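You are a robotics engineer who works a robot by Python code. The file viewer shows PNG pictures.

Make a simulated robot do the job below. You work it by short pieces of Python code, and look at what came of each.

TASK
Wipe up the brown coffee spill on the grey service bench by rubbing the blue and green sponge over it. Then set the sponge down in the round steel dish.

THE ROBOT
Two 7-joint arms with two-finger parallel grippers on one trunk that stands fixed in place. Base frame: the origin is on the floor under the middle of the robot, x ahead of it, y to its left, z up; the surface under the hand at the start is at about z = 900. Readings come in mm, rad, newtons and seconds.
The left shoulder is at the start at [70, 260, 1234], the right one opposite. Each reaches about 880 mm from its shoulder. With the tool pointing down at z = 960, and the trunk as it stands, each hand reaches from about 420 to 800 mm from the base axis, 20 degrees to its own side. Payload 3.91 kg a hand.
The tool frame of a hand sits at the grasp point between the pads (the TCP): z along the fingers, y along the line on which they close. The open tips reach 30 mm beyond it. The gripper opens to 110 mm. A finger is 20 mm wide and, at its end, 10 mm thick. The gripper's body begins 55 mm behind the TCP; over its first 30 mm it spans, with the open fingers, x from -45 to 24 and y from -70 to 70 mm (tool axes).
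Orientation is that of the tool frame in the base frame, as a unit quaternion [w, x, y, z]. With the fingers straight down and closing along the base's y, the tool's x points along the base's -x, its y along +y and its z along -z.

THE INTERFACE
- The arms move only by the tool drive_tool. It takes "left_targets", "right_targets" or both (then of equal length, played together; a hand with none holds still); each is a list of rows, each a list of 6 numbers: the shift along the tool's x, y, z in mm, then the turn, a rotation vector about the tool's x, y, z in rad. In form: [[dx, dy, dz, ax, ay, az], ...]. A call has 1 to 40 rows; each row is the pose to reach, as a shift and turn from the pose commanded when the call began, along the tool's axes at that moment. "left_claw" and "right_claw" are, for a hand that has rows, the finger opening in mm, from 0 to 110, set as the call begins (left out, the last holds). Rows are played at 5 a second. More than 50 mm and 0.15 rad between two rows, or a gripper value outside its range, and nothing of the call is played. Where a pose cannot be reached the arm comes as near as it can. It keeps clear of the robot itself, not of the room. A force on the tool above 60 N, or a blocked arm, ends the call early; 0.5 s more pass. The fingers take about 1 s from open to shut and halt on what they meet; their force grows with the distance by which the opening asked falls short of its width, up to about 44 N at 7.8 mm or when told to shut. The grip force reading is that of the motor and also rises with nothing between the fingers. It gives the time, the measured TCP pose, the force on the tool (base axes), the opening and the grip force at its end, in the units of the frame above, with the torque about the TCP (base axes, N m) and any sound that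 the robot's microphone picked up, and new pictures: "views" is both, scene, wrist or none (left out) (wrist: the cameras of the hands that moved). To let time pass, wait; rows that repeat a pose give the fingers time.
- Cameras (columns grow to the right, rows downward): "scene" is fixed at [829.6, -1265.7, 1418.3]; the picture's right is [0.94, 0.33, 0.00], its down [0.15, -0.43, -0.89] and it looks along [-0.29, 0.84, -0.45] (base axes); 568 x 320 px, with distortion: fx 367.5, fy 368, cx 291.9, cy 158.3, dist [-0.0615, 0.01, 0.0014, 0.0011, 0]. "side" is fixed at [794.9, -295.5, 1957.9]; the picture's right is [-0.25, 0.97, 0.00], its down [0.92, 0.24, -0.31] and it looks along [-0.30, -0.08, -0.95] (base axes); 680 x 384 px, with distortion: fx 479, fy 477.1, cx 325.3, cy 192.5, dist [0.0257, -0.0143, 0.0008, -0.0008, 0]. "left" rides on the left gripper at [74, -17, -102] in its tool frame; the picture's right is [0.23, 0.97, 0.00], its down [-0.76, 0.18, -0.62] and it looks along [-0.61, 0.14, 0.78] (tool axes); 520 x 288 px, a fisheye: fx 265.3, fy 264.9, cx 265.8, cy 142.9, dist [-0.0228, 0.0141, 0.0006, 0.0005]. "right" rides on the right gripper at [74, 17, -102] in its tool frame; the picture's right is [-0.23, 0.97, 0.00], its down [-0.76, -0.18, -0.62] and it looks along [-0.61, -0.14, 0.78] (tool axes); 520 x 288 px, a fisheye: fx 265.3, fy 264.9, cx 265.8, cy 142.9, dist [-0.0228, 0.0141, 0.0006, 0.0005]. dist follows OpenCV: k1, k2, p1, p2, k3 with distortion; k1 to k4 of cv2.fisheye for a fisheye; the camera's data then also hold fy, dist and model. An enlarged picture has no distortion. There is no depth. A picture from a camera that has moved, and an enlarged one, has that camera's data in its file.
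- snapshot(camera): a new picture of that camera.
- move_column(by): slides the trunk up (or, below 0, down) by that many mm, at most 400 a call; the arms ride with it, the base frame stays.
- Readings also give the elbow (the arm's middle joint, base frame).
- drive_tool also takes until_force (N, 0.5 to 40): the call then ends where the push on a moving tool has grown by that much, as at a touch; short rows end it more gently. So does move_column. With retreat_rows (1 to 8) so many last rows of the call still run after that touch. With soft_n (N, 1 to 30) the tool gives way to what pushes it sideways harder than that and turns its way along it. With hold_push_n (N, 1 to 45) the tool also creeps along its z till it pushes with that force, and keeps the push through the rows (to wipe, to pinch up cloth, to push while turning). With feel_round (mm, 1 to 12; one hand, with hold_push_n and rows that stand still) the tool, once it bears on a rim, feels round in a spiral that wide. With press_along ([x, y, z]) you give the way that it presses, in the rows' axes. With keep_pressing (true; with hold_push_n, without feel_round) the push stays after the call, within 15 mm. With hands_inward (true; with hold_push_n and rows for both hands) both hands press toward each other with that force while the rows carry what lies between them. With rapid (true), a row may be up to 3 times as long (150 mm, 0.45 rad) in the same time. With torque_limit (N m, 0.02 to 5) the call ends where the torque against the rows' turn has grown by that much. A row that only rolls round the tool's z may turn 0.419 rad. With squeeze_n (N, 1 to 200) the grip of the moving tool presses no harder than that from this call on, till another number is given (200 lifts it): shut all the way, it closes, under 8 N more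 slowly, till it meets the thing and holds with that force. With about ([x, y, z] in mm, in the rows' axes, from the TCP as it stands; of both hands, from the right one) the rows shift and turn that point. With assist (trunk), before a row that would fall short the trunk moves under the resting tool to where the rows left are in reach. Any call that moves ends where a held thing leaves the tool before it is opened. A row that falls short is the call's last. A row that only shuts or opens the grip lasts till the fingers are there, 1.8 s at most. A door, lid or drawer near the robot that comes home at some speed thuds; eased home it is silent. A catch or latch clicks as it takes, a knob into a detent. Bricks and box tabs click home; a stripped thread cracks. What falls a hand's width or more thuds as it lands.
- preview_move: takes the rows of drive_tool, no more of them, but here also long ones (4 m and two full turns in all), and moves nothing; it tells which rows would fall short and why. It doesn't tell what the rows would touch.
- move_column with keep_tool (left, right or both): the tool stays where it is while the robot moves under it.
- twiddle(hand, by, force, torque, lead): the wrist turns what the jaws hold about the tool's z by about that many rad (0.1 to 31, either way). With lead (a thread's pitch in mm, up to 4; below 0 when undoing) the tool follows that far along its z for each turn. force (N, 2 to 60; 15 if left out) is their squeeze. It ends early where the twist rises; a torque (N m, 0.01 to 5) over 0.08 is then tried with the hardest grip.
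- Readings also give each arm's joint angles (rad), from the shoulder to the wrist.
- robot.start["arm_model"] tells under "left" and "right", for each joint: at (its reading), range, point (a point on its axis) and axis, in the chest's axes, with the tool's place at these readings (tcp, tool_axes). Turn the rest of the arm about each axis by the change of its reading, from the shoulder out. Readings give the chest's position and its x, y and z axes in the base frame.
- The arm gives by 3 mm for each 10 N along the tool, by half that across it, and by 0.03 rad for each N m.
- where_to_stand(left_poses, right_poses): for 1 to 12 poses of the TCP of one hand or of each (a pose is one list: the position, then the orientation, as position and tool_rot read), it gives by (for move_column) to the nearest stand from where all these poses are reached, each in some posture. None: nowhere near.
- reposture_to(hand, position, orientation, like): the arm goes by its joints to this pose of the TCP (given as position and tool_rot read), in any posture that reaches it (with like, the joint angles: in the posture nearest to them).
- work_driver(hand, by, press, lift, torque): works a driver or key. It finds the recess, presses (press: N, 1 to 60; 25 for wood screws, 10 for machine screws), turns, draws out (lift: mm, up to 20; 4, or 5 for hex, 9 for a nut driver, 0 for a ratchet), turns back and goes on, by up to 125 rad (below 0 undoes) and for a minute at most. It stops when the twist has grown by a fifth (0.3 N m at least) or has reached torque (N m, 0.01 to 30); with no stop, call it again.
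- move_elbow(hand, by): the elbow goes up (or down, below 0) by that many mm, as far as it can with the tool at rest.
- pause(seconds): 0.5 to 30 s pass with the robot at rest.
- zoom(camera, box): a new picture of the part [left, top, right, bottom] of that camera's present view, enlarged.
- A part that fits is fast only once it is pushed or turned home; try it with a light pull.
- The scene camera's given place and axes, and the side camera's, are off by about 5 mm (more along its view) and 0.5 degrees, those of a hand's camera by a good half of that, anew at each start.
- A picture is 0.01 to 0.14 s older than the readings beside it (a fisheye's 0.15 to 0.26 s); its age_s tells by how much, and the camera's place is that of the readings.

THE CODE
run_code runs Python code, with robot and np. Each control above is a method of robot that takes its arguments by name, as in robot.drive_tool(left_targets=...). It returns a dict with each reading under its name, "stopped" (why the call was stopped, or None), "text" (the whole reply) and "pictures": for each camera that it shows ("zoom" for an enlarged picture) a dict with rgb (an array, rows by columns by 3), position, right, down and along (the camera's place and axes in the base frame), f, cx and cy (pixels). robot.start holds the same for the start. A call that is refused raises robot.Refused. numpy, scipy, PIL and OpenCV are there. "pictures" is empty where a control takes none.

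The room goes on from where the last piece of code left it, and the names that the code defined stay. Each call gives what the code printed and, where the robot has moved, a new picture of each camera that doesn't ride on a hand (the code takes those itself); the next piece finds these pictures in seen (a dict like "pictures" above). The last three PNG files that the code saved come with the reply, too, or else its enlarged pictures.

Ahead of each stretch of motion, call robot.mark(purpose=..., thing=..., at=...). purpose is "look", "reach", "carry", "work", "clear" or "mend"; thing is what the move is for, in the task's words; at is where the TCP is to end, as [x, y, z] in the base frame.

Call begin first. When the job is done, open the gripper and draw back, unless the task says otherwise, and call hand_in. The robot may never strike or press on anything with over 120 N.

Request:
begin()

```text
The code runs in /workdir/runs/start0.
clock: 0.0
left_position: [385.7, -34.5, 1217.7]
left_tool_rot: [0.001, 0.001, 1.0, 0.0]
left_contact_force: [-1.0, -0.6, -0.5]
left_wrist_torque: [-0.02, 0.0, -0.02]
left_width: 110.0
left_grasp_force: 0.1
left_joint angles: [2.599, -0.08, -2.0, 1.829, -0.737, 0.855, -2.651]
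left_elbow: [274.0, 198.6, 1549.2]
right_position: [432.2, -461.4, 1133.7]
right_tool_rot: [0.0, 0.001, 1.0, 0.0]
right_contact_force: [-0.1, -0.4, -0.7]
right_wrist_torque: [0.03, 0.01, 0.0]
right_width: 110.1
right_grasp_force: 0.0
right_joint angles: [-0.407, 2.327, 0.318, 1.972, -1.086, 0.541, 2.389]
right_elbow: [203.0, -527.4, 1468.4]
trunk travel left (down, up): [-744.0, 196.0]
chest position: [-0.3, 0.3, 1233.5]
chest axes: [[1.0, -0.0002, -0.0001], [0.0002, 1.0, 0.0002], [0.0001, -0.0002, 1.0]]
at 0 s; pictures: scene, side
```

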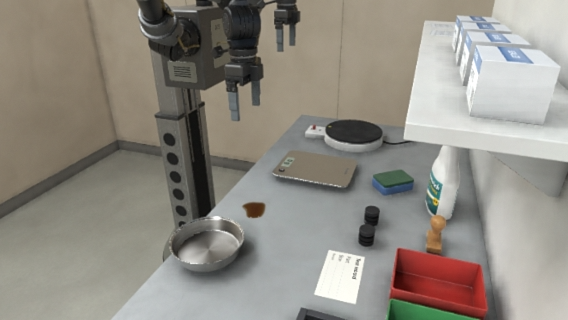

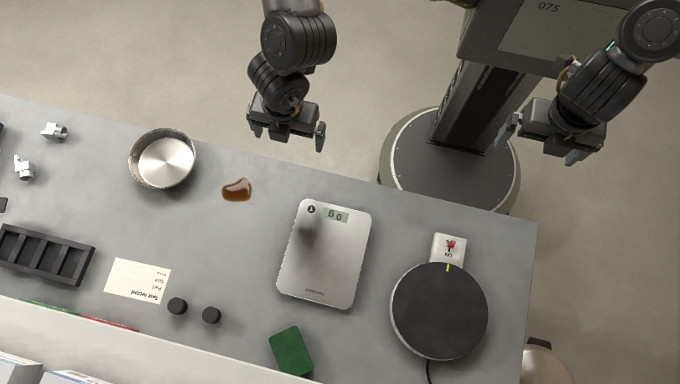

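```python
import cv2, numpy as np
from PIL import Image
print(robot.start.keys())
for k,v in robot.start['pictures'].items():
    print(k,{a:b for a,b in v.items() if a!='rgb'})
print(robot.start['arm_model'])
def sv(p,name): Image.fromarray(p['rgb']).save(name)
Z={}
def zm(cam,box,name):
    r=robot.zoom(camera=cam,box=box); p=r['pictures']['zoom']; Z[name]=p; sv(p,name+'.png'); print(name,p['rgb'].shape,{a:b for a,b in p.items() if a!='rgb'}); return p
zm('side',[250,310,340,384],'side_sponge')
zm('scene',[360,155,430,205],'scene_sponge')
zm('side',[110,110,280,220],'side_spill')
```

```text
dict_keys(['stopped', 'text', 'clock', 'left_position', 'left_tool_rot', 'left_contact_force', 'left_wrist_torque', 'left_width', 'left_grasp_force', 'left_joint angles', 'left_elbow', 'right_position', 'right_tool_rot', 'right_contact_force', 'right_wrist_torque', 'right_width', 'right_grasp_force', 'right_joint angles', 'right_elbow', 'trunk travel left (down, up)', 'chest position', 'chest axes', 'pictures', 'arm_model'])
scene {'position': array([  829.6, -1265.7,  1418.3]), 'right': array([0.9441, 0.3296, 0.    ]), 'down': array([ 0.1498, -0.4291, -0.8907]), 'along': array([-0.2936,  0.841 , -0.4545]), 'f': 367.5, 'cx': 291.9, 'cy': 158.3, 'fy': 368.0, 'dist': array([-0.0615,  0.01  ,  0.0014,  0.0011,  0.    ]), 'model': 'radial', 'age_s': 0.059}
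right {'position': array([ 357.2, -444.8, 1236.8]), 'right': array([0.2271, 0.9738, 0.0016]), 'down': array([ 0.762 , -0.1787,  0.6225]), 'along': array([ 0.6065, -0.1402, -0.7827]), 'f': 265.3, 'cx': 265.8, 'cy': 142.9, 'fy': 264.9, 'dist': array([-0.0228,  0.0141,  0.0006,  0.0005]), 'model': 'fisheye', 'age_s': 0.171}
left {'position': array([ 312.2,  -51.7, 1319.7]), 'right': array([-2.274e-01,  9.738e-01, -6.000e-04]), 'down': array([0.7627, 0.1785, 0.6215]), 'along': array([ 0.6054,  0.1409, -0.7834]), 'f': 265.3, 'cx': 265.8, 'cy': 142.9, 'fy': 264.9, 'dist': array([-0.0228,  0.0141,  0.0006,  0.0005]), 'model': 'fisheye', 'age_s': 0.201}
side {'position': array([ 794.9, -295.5, 1957.9]), 'right': array([-0.2496,  0.9684,  0.    ]), 'down': array([ 0.9209,  0.2373, -0.3092]), 'along': array([-0.2994, -0.0772, -0.951 ]), 'f': 479.0, 'cx': 325.3, 'cy': 192.5, 'fy': 477.1, 'dist': array([ 0.0257, -0.0143,  0.0008, -0.0008,  0.    ]), 'model': 'radial', 'age_s': 0.082}
{'left': {'at': [2.59845, -0.08081, -2.00015, 1.82893, -0.73618, 0.85434, -2.65098], 'range': [[-1.15192, 2.96706], [-0.40143, 2.56563], [-2.56563, 2.56563], [0.03491, 2.51327], [-1.46608, 1.46608], [-2.00713, 2.00713], [-3.00197, 3.00197]], 'point': [[69.8, 188.1, 0.0], [69.8, 260.4, 0.0], [128.3, 251.3, 96.9], [274.6, 201.8, 314.3], [333.5, -6.3, 224.8], [385.1, -33.9, 173.9], [385.1, -33.9, 118.9]], 'axis': [[0.0, -1.0, 0.0002], [-0.8562, 0.0001, 0.5167], [-0.515, 0.0806, -0.8534], [0.7958, 0.4148, -0.4411], [-0.5792, 0.3093, -0.7542], [0.4712, 0.882, -0.0002], [0.0, 0.0002, 1.0]], 'slides': [False, False, False, False, False, False, False], 'tcp': [385.1, -33.9, -16.1], 'tool_axes': [[-1.0, 0.0, 0.0], [0.0, 1.0, -0.0002], [0.0, -0.0002, -1.0]]}, 'right': {'at': [-0.40684, 2.3267, 0.31748, 1.97257, -1.08507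, 0.54035, 2.3897], 'range': [[-1.15192, 2.96706], [-0.40143, 2.56563], [-2.56563, 2.56563], [0.03491, 2.51327], [-1.46608, 1.46608], [-2.00713, 2.00713], [-3.00197, 3.00197]], 'point': [[69.8, -187.5, 0.1], [69.8, -259.9, 0.1], [100.6, -342.4, 71.7], [202.4, -528.5, 233.4], [402.7, -434.9, 156.5], [431.8, -462.2, 90.0], [431.9, -462.2, 35.0]], 'axis': [[0.0, -1.0, 0.0002], [-0.9184, 0.0001, 0.3956], [0.2714, -0.7275, 0.6302], [-0.0133, 0.6519, 0.7582], [0.6261, -0.5858, 0.5146], [0.6832, 0.7302, 0.0], [0.0002, -0.0002, -1.0]], 'slides': [False, False, False, False, False, False, False], 'tcp': [431.9, -462.2, -100.0], 'tool_axes': [[-1.0, 0.0002, -0.0002], [0.0002, 1.0, -0.0002], [0.0002, -0.0002, -1.0]]}}
side_sponge (385, 680, 3) {'position': array([ 794.9, -295.5, 1957.9]), 'right': array([-0.2496,  0.9684,  0.    ]), 'down': array([ 0.9209,  0.2373, -0.3092]), 'along': array([-0.2994, -0.0772, -0.951 ]), 'f': 2498.1, 'cx': 497.2, 'cy': -613.4, 'age_s': 0.082}
scene_sponge (319, 568, 3) {'position': array([  829.6, -1265.7,  1418.3]), 'right': array([0.9441, 0.3296, 0.    ]), 'down': array([ 0.1498, -0.4291, -0.8907]), 'along': array([-0.2936,  0.841 , -0.4545]), 'f': 2329.4, 'cx': -373.2, 'cy': 21.3, 'age_s': 0.059}
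side_spill (385, 680, 3) {'position': array([ 794.9, -295.5, 1957.9]), 'right': array([-0.2496,  0.9684,  0.    ]), 'down': array([ 0.9209,  0.2373, -0.3092]), 'along': array([-0.2994, -0.0772, -0.951 ]), 'f': 1671.1, 'cx': 792.3, 'cy': 288.6, 'age_s': 0.082}
at 0 s; pictures: side_sponge.png, scene_sponge.png, side_spill.png
```

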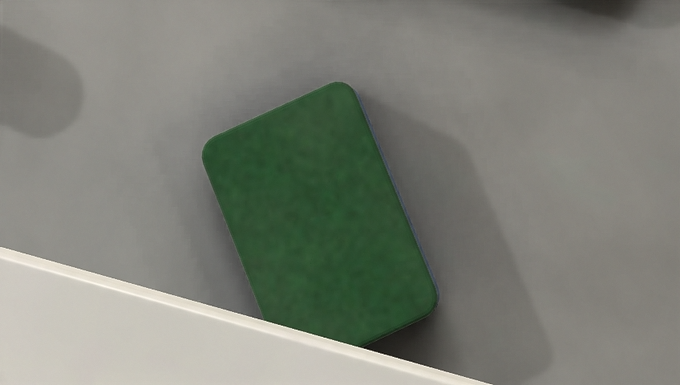

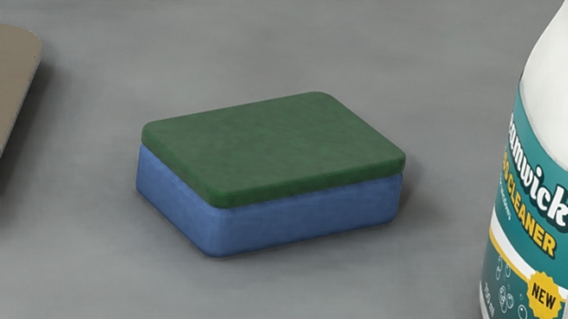

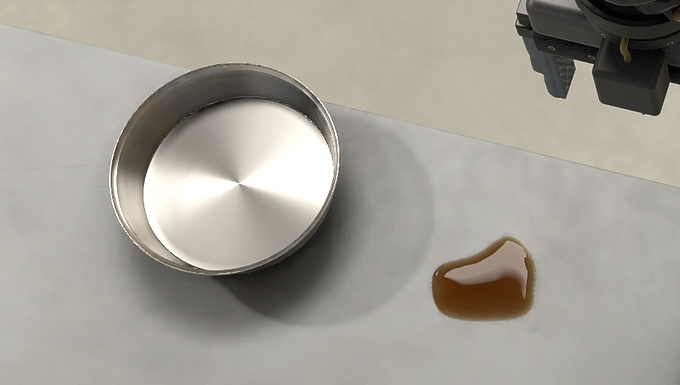

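```python
zm('scene',[160,190,280,280],'scene_spill')
zm('scene',[284,0,568,200],'scene_shelf')
im=np.vstack([robot.start['pictures']['right']['rgb'],robot.start['pictures']['left']['rgb']])
Image.fromarray(cv2.resize(im,None,fx=2,fy=2,interpolation=cv2.INTER_CUBIC)).save('wr.png')
```

```text
scene_spill (319, 568, 3) {'position': array([  829.6, -1265.7,  1418.3]), 'right': array([0.9441, 0.3296, 0.    ]), 'down': array([ 0.1498, -0.4291, -0.8907]), 'along': array([-0.2936,  0.841 , -0.4545]), 'f': 1281.4, 'cx': 538.1, 'cy': -110.5, 'age_s': 0.059}
scene_shelf (319, 568, 3) {'position': array([  829.6, -1265.7,  1418.3]), 'right': array([0.9441, 0.3296, 0.    ]), 'down': array([ 0.1498, -0.4291, -0.8907]), 'along': array([-0.2936,  0.841 , -0.4545]), 'f': 563.0, 'cx': 96.1, 'cy': 253.7, 'age_s': 0.059}
at 0 s; pictures: scene_spill.png, scene_shelf.png, wr.png
```

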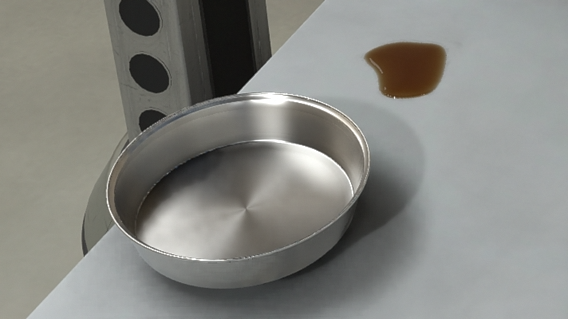

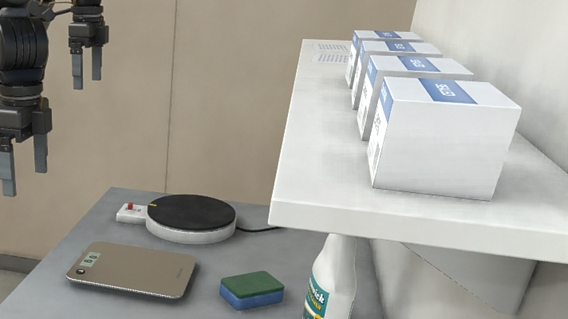

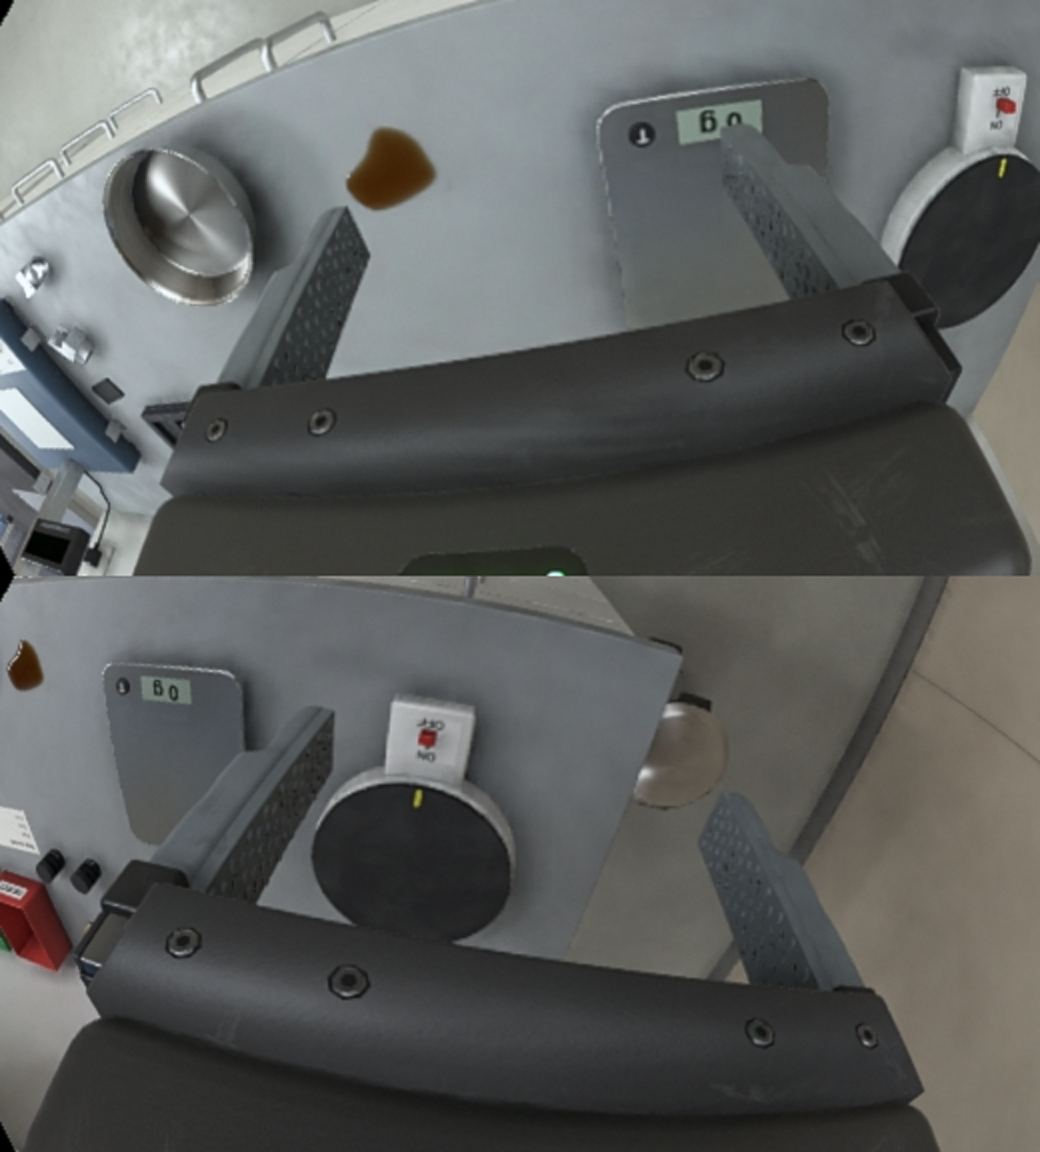

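```python
S=robot.start['pictures']
def ray(p,u,v):
    K=np.array([[p['f'],0,p['cx']],[0,p.get('fy',p['f']),p['cy']],[0,0,1.]])
    pt=np.array([[[u,v]]],float)
    if p.get('model')=='fisheye': x,y=cv2.fisheye.undistortPoints(pt,K,np.array(p['dist'],float))[0,0]
    elif 'dist' in p: x,y=cv2.undistortPoints(pt,K,np.array(p['dist'],float))[0,0]
    else: x,y=(u-p['cx'])/p['f'],(v-p['cy'])/p['f']
    d=x*np.array(p['right'])+y*np.array(p['down'])+np.array(p['along'])
    return np.array(p['position'],float),d/np.linalg.norm(d)
def onz(p,u,v,z):
    o,d=ray(p,u,v); return o+d*(z-o[2])/d[2]
def tri(*obs):
    A=np.zeros((3,3));b=np.zeros(3);R=[]
    for p,u,v in obs:
        o,d=ray(p,u,v);M=np.eye(3)-np.outer(d,d);A+=M;b+=M@o;R.append((o,M))
    x=np.linalg.solve(A,b); return x.round(1),[round(float(np.linalg.norm(M@(x-o))),1) for o,M in R]
def proj(p,X):
    X=np.atleast_2d(np.array(X,float))-p['position']
    c=np.stack([X@p['right'],X@p['down'],X@p['along']],1)
    K=np.array([[p['f'],0,p['cx']],[0,p.get('fy',p['f']),p['cy']],[0,0,1.]])
    if p.get('model')=='fisheye': return cv2.fisheye.projectPoints(c[:,None],np.zeros(3),np.zeros(3),K,np.array(p['dist'],float))[0][:,0]
    return cv2.projectPoints(c,np.zeros(3),np.zeros(3),K,np.array(p.get('dist',np.zeros(5)),float))[0][:,0]
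np.set_printoptions(suppress=True,precision=1)
ss,sc=Z['side_sponge'],Z['scene_sponge']
print('sponge corners')
print(tri((ss,204,148),(sc,219,196)))
print(tri((ss,347,83),(sc,143,127)))
print(tri((ss,435,307),(sc,321,92)))
print('dish centre',tri((Z['side_spill'],239,184),(Z['scene_spill'],246,210),(S['right'],188/2,216/2)))
print('dish centre',tri((Z['side_spill'],239,184),(Z['scene_spill'],246,210)))
def brown(p):
    im=p['rgb'].astype(int); return ((im[...,0]-im[...,2])>25)&(im[...,0]-im[...,1]>10)
print('spill',tri((Z['side_spill'],486,285),(Z['scene_spill'],408,68),(S['right'],391/2,170/2),(S['left'],25/2,(666-576)/2)))
print('scale button',tri((S['side'],311,209),(Z['scene_shelf'],80,271),(S['right'],642/2,134/2),(S['left'],123/2,(687-576)/2)))
print('switch',tri((S['side'],451,245),(Z['scene_shelf'],130,206),(S['right'],1006/2,106/2),(S['left'],427/2,(738-576)/2)))
for z in (925,930,935):
    print(z,[onz(ss,u,v,z) for u,v in [(198,144),(349,76),(441,310)]], [onz(sc,u,v,z) for u,v in [(217,199),(137,126),(322,89),(411,158)]])
print('spill outline',[onz(Z['side_spill'],u,v,900) for u,v in [(432,280),(440,265),(475,255),(505,237),(525,245),(535,270),(532,305),(515,319),(470,320),(440,313)]])
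print('spill outline',[onz(S['right'],u/2,v/2,900) for u,v in [(347,180),(363,155),(375,130),(395,128),(420,145),(436,172),(420,192),(385,210),(360,203)]])
for z in (930,940,950):
    for p,pts in ((Z['side_spill'],[(110,185),(235,63),(340,155),(205,275),(150,97),(300,85),(303,232),(135,243)]),(Z['scene_spill'],[(106,195),(250,93),(370,155),(215,262)])):
        P=np.array([onz(p,u,v,z)[:2] for u,v in pts]); A=np.c_[2*P,np.ones(len(P))]; s=np.linalg.lstsq(A,(P**2).sum(1),rcond=None)[0]; print(z,s[:2],np.sqrt(s[2]+s[:2]@s[:2]))
print('shelf')
for z in (1200,1250,1280,1300,1320):
    print(z,onz(Z['scene_shelf'],272,200,z),onz(Z['scene_shelf'],303,39,z),onz(ss,0,248,z),onz(ss,490,384,z))
```

```text
sponge corners
(array([ 797.3, -413.5,  920.9]), [8.1, 8.1])
(array([ 759.4, -365.4,  920.2]), [7.8, 7.8])
(array([ 830.7, -309.3,  921.6]), [9.1, 9.1])
dish centre (array([ 477.1, -766.7,  904. ]), [7.8, 4.6, 3.4])
dish centre (array([ 478.1, -765.4,  903. ]), [6.1, 6.1])
spill (array([ 498.1, -586. ,  892.9]), [10.6, 3.2, 4.7, 8.7])
scale button (array([ 503.3, -406. ,  913.9]), [9.8, 5.3, 4.7, 6.6])
switch (array([509.1, -88.3, 923.3]), [10.4, 6.7, 4.4, 6.3])
925 [array([ 804.5, -415.4,  925. ]), array([ 764.5, -364.4,  925. ]), array([ 840.1, -306.4,  925. ])] [array([ 789. , -423.7,  925. ]), array([ 749.7, -374. ,  925. ]), array([ 821.9, -313.9,  925. ]), array([ 861.7, -363.6,  925. ])]
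930 [array([ 804.4, -414.8,  930. ]), array([ 764.7, -364.1,  930. ]), array([ 839.9, -306.4,  930. ])] [array([ 789.4, -432.2,  930. ]), array([ 750.5, -383.1,  930. ]), array([ 822. , -323.5,  930. ]), array([ 861.4, -372.7,  930. ])]
935 [array([ 804.4, -414.2,  935. ]), array([ 764.8, -363.8,  935. ]), array([ 839.7, -306.3,  935. ])] [array([ 789.9, -440.7,  935. ]), array([ 751.3, -392.1,  935. ]), array([ 822.1, -333.2,  935. ]), array([ 861.1, -381.8,  935. ])]
spill outline [array([ 516. , -615.5,  900. ]), array([ 504.6, -613.7,  900. ]), array([ 492. , -593.2,  900. ]), array([ 474.7, -577.6,  900. ]), array([ 476.8, -562.8,  900. ]), array([ 492.1, -551.1,  900. ]), array([ 516. , -545.8,  900. ]), array([ 528.1, -553.8,  900. ]), array([ 536.2, -582.4,  900. ]), array([ 536.6, -603.2,  900. ])]
spill outline [array([ 490.1, -614.8,  900. ]), array([ 474.7, -594.9,  900. ]), array([ 459.1, -579.3,  900. ]), array([ 461.8, -564.9,  900. ]), array([ 479., -552.,  900.]), array([ 502.1, -547.7,  900. ]), array([ 514.6, -564.4,  900. ]), array([ 522.1, -595.8,  900. ]), array([ 511.1, -612.6,  900. ])]
930 [ 482.9 -764.8] 74.98841881346162
930 [ 468.5 -761.2] 75.83936103389617
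940 [ 485.9 -760.2] 74.25888852049667
940 [ 475.9 -771.6] 74.28623056013062
950 [ 489.  -755.7] 73.52935822753761
950 [ 483.3 -781.9] 72.73310008636724
shelf
1200 [ 822.  -683.9 1200. ] [ 822.4  874.4 1200. ] [ 843.5 -430.3 1200. ] [ 843.6 -285.1 1200. ]
1250 [ 823.7 -817.1 1250. ] [ 824.1  384.2 1250. ] [ 840.3 -421.4 1250. ] [ 840.4 -285.8 1250. ]
1280 [ 824.8 -897.1 1280. ] [ 825.1   90.1 1280. ] [ 838.4 -416.1 1280. ] [ 838.4 -286.2 1280. ]
1300 [ 825.5 -950.4 1300. ] [ 825.7 -105.9 1300. ] [ 837.1 -412.5 1300. ] [ 837.2 -286.5 1300. ]
1320 [  826.2 -1003.7  1320. ] [ 826.4 -302.  1320. ] [ 835.8 -409.  1320. ] [ 835.9 -286.7 1320. ]
at 0 s; pictures: none, as the robot has not moved
```

```python
def zm(cam,box,name,save=True):
    r=robot.zoom(camera=cam,box=box); p=r['pictures']['zoom']; Z[name]=p
    if save: sv(p,name+'.png')
    return p
def overlay(p,pts,name,scale=2,col=(255,0,0)):
    im=cv2.resize(p['rgb'],None,fx=scale,fy=scale,interpolation=cv2.INTER_CUBIC).copy()
    if len(pts):
      for u,v in proj(p,pts):
        if abs(u)<5000 and abs(v)<5000: cv2.circle(im,(int(round((u+.5)*scale-.5)),int(round((v+.5)*scale-.5))),2,col,-1)
    Image.fromarray(im).save(name)
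def tips(P): return [np.array(P)+[dx,s*dy,-30] for dx in(-10,10) for s in(-1,1) for dy in(55,65)]
T=tips(robot.start['right_position'])+tips(robot.start['left_position'])
overlay(zm('side',[230,95,344,160],'side_rh',False),T,'a.png')
overlay(zm('scene',[200,72,295,126],'scene_rh',False),T,'b.png')
overlay(zm('side',[485,105,600,172],'side_lh',False),T,'c.png')
```

```text
at 0 s; pictures: a.png, b.png, c.png
```

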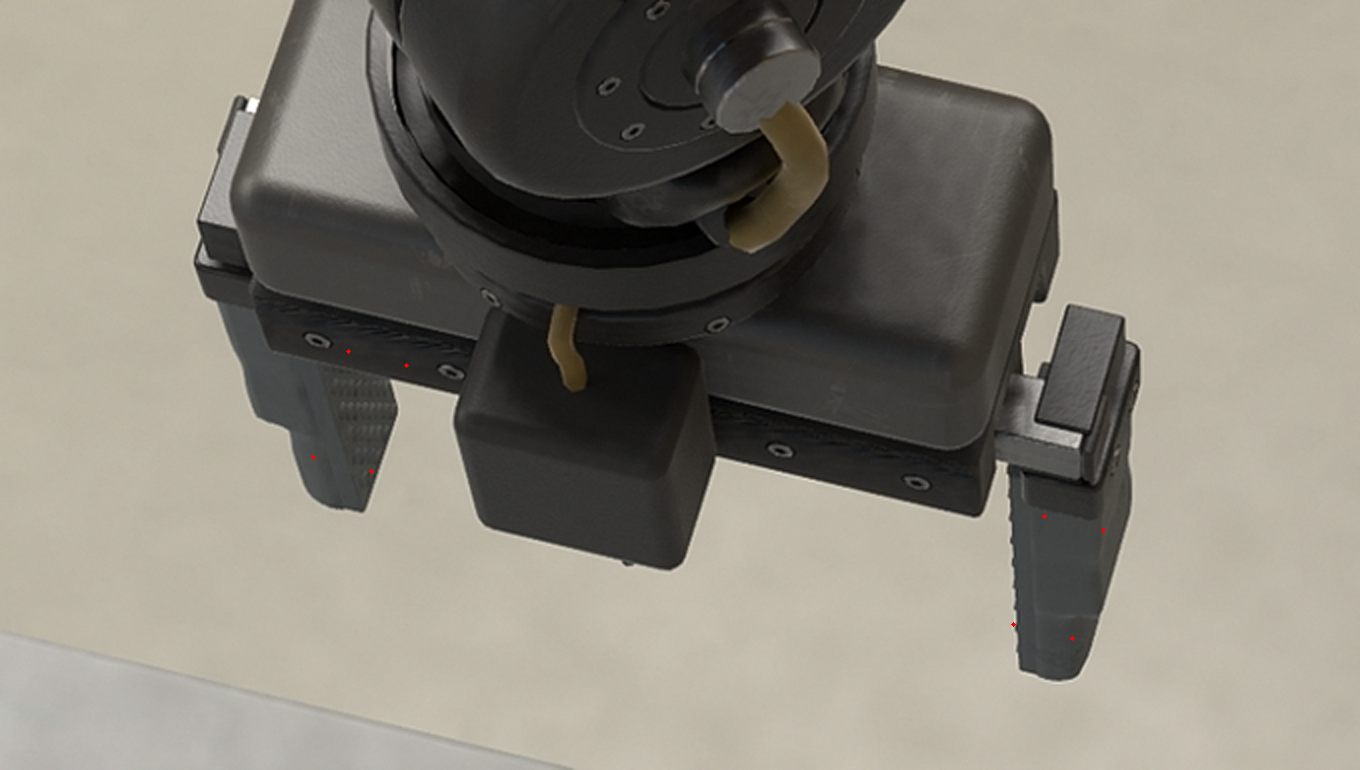

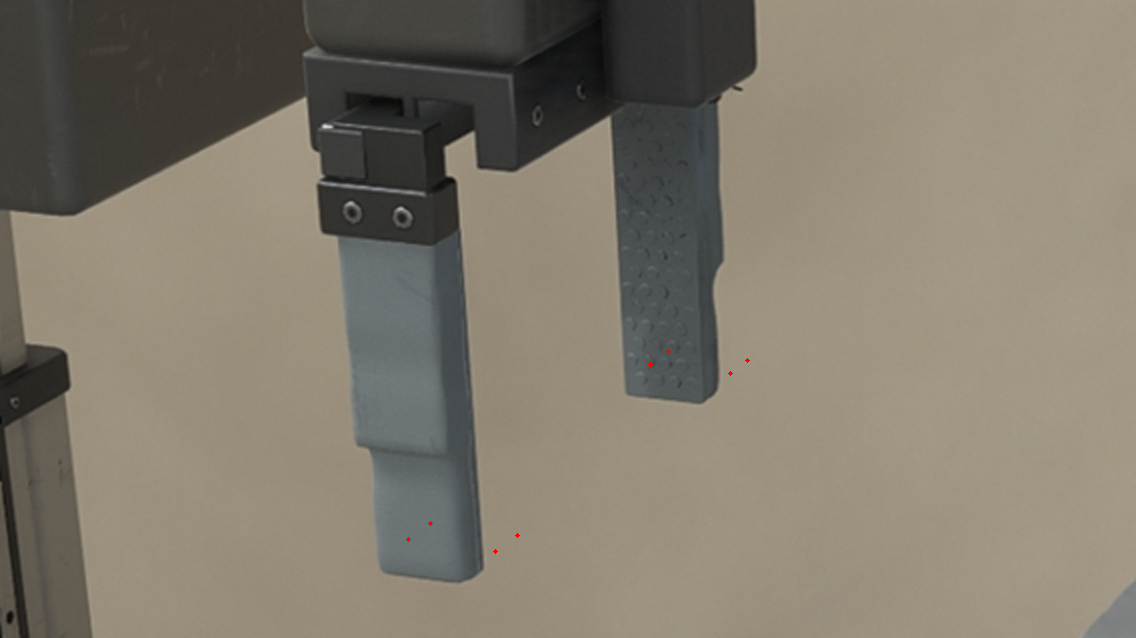

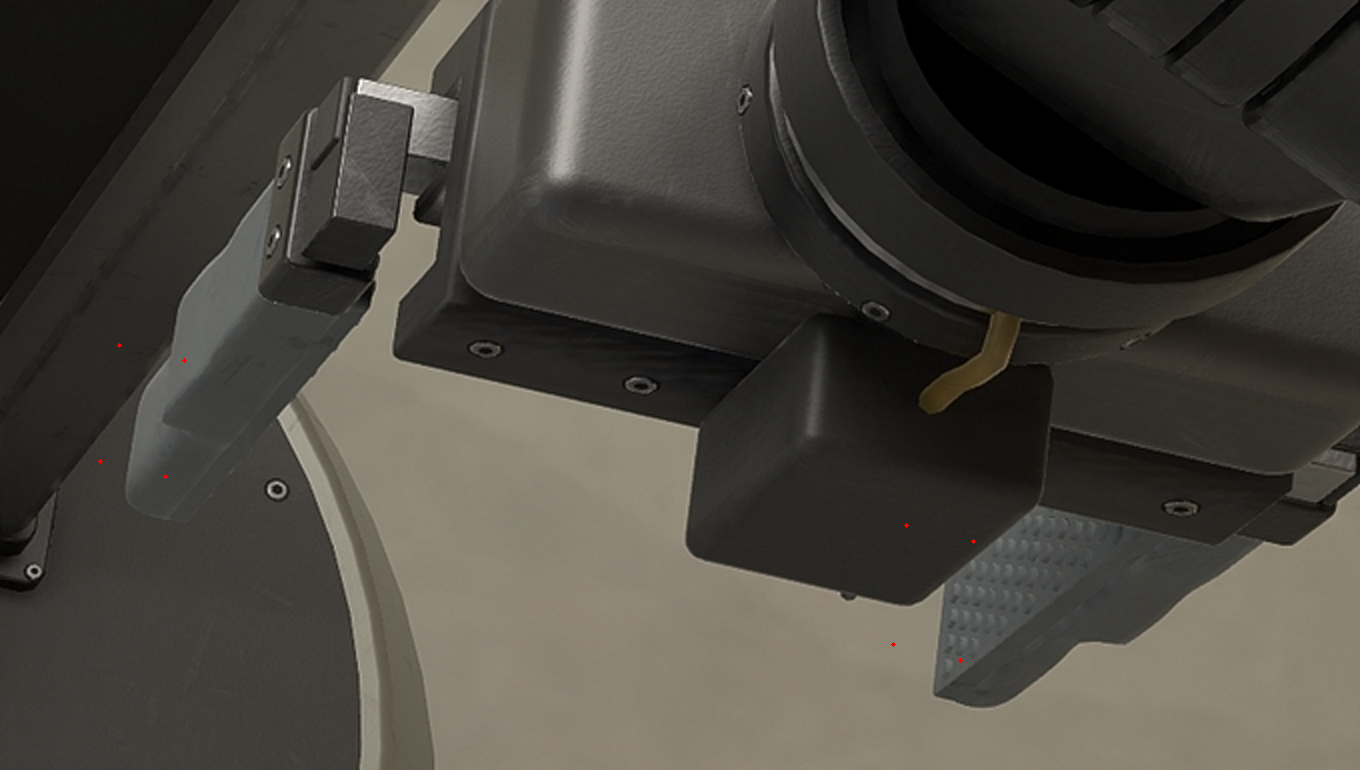

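```python
overlay(zm('scene',[250,10,345,64],'scene_lh',False),T,'a.png')
a=zm('scene',[262,115,400,195],'scene_scale',False); overlay(a,[],'b.png')
a=zm('side',[270,180,480,315],'side_scale',False); overlay(a,[],'c.png')
```

```text
at 0 s; pictures: a.png, b.png, c.png
```

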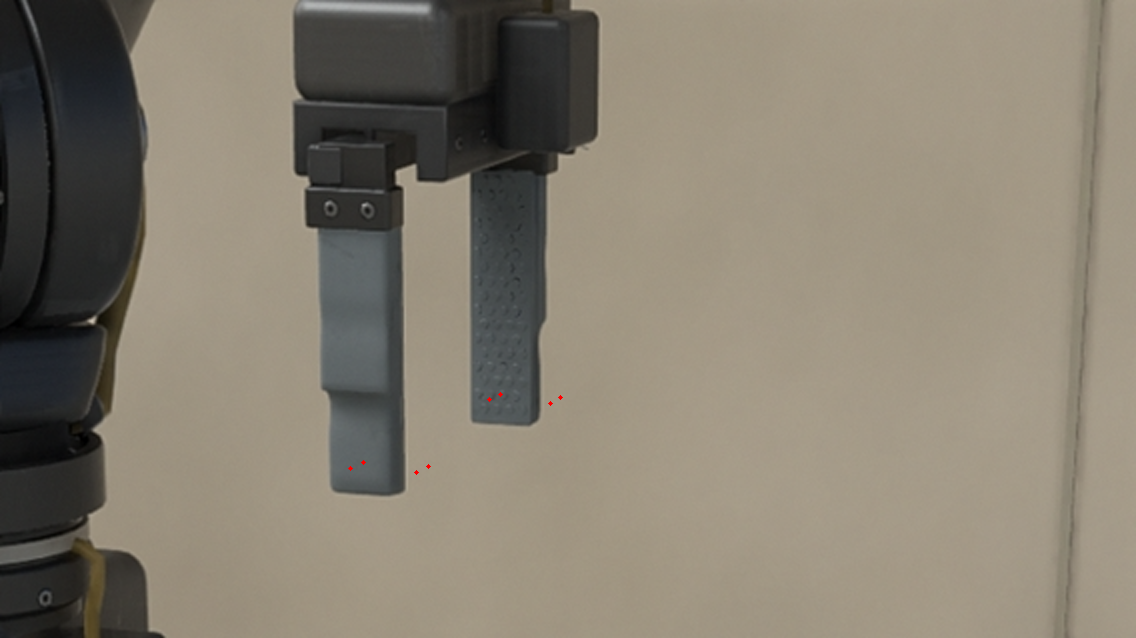

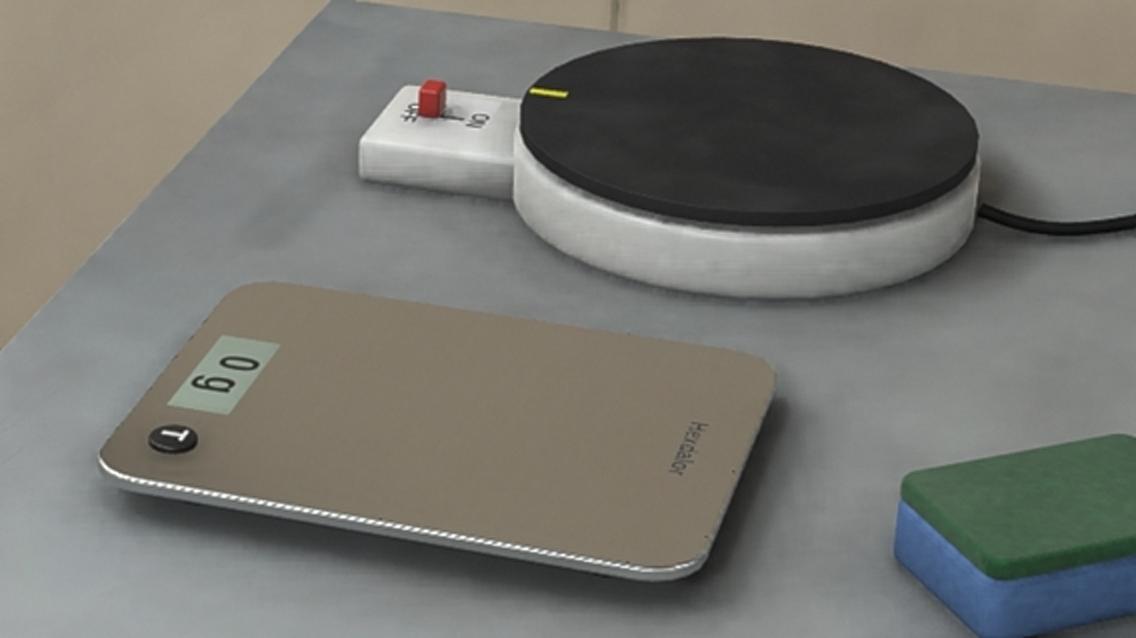

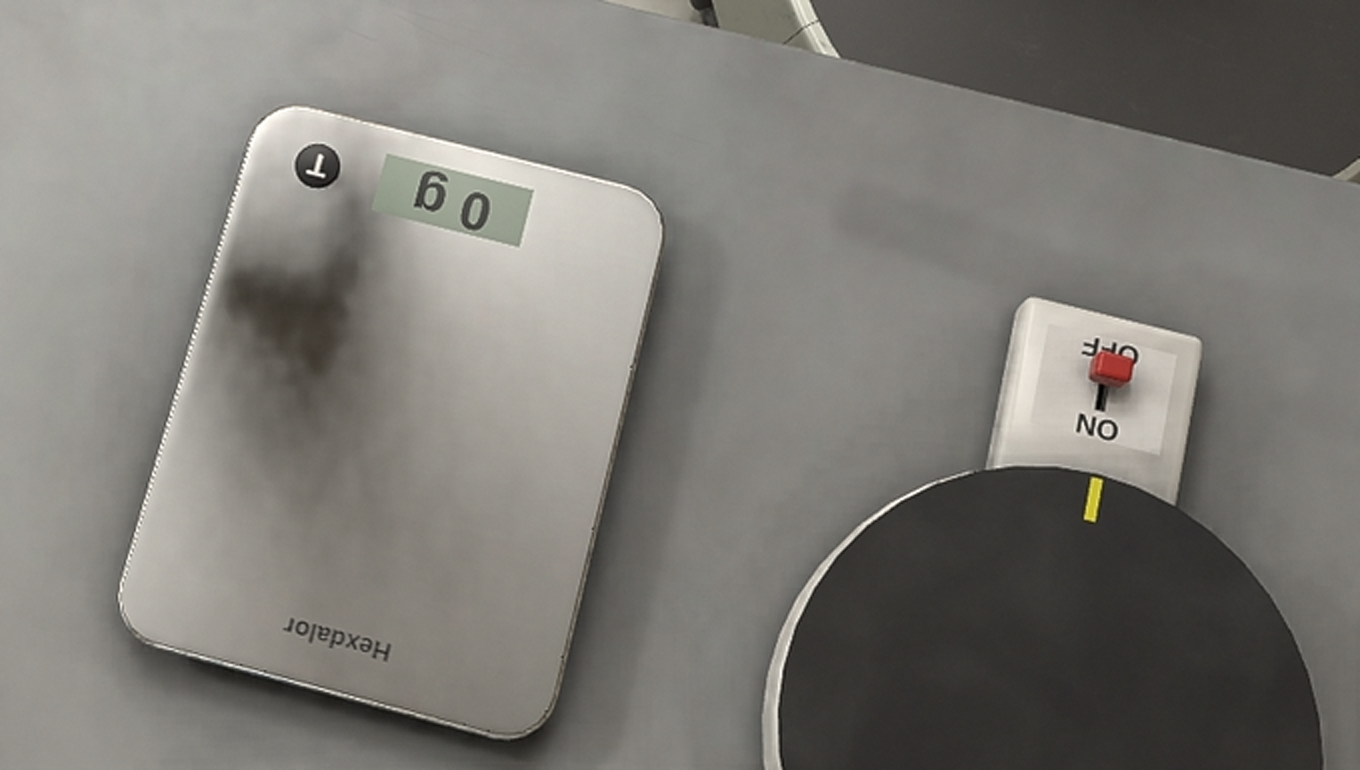

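```python
overlay(zm('right',[40,40,240,160],'r_spill',False),T,'a.png')
overlay(zm('right',[290,20,520,140],'r_scale',False),T,'b.png')
overlay(zm('left',[0,20,260,160],'l_scale',False),T,'c.png')
```

```text
at 0 s; pictures: a.png, b.png, c.png
```

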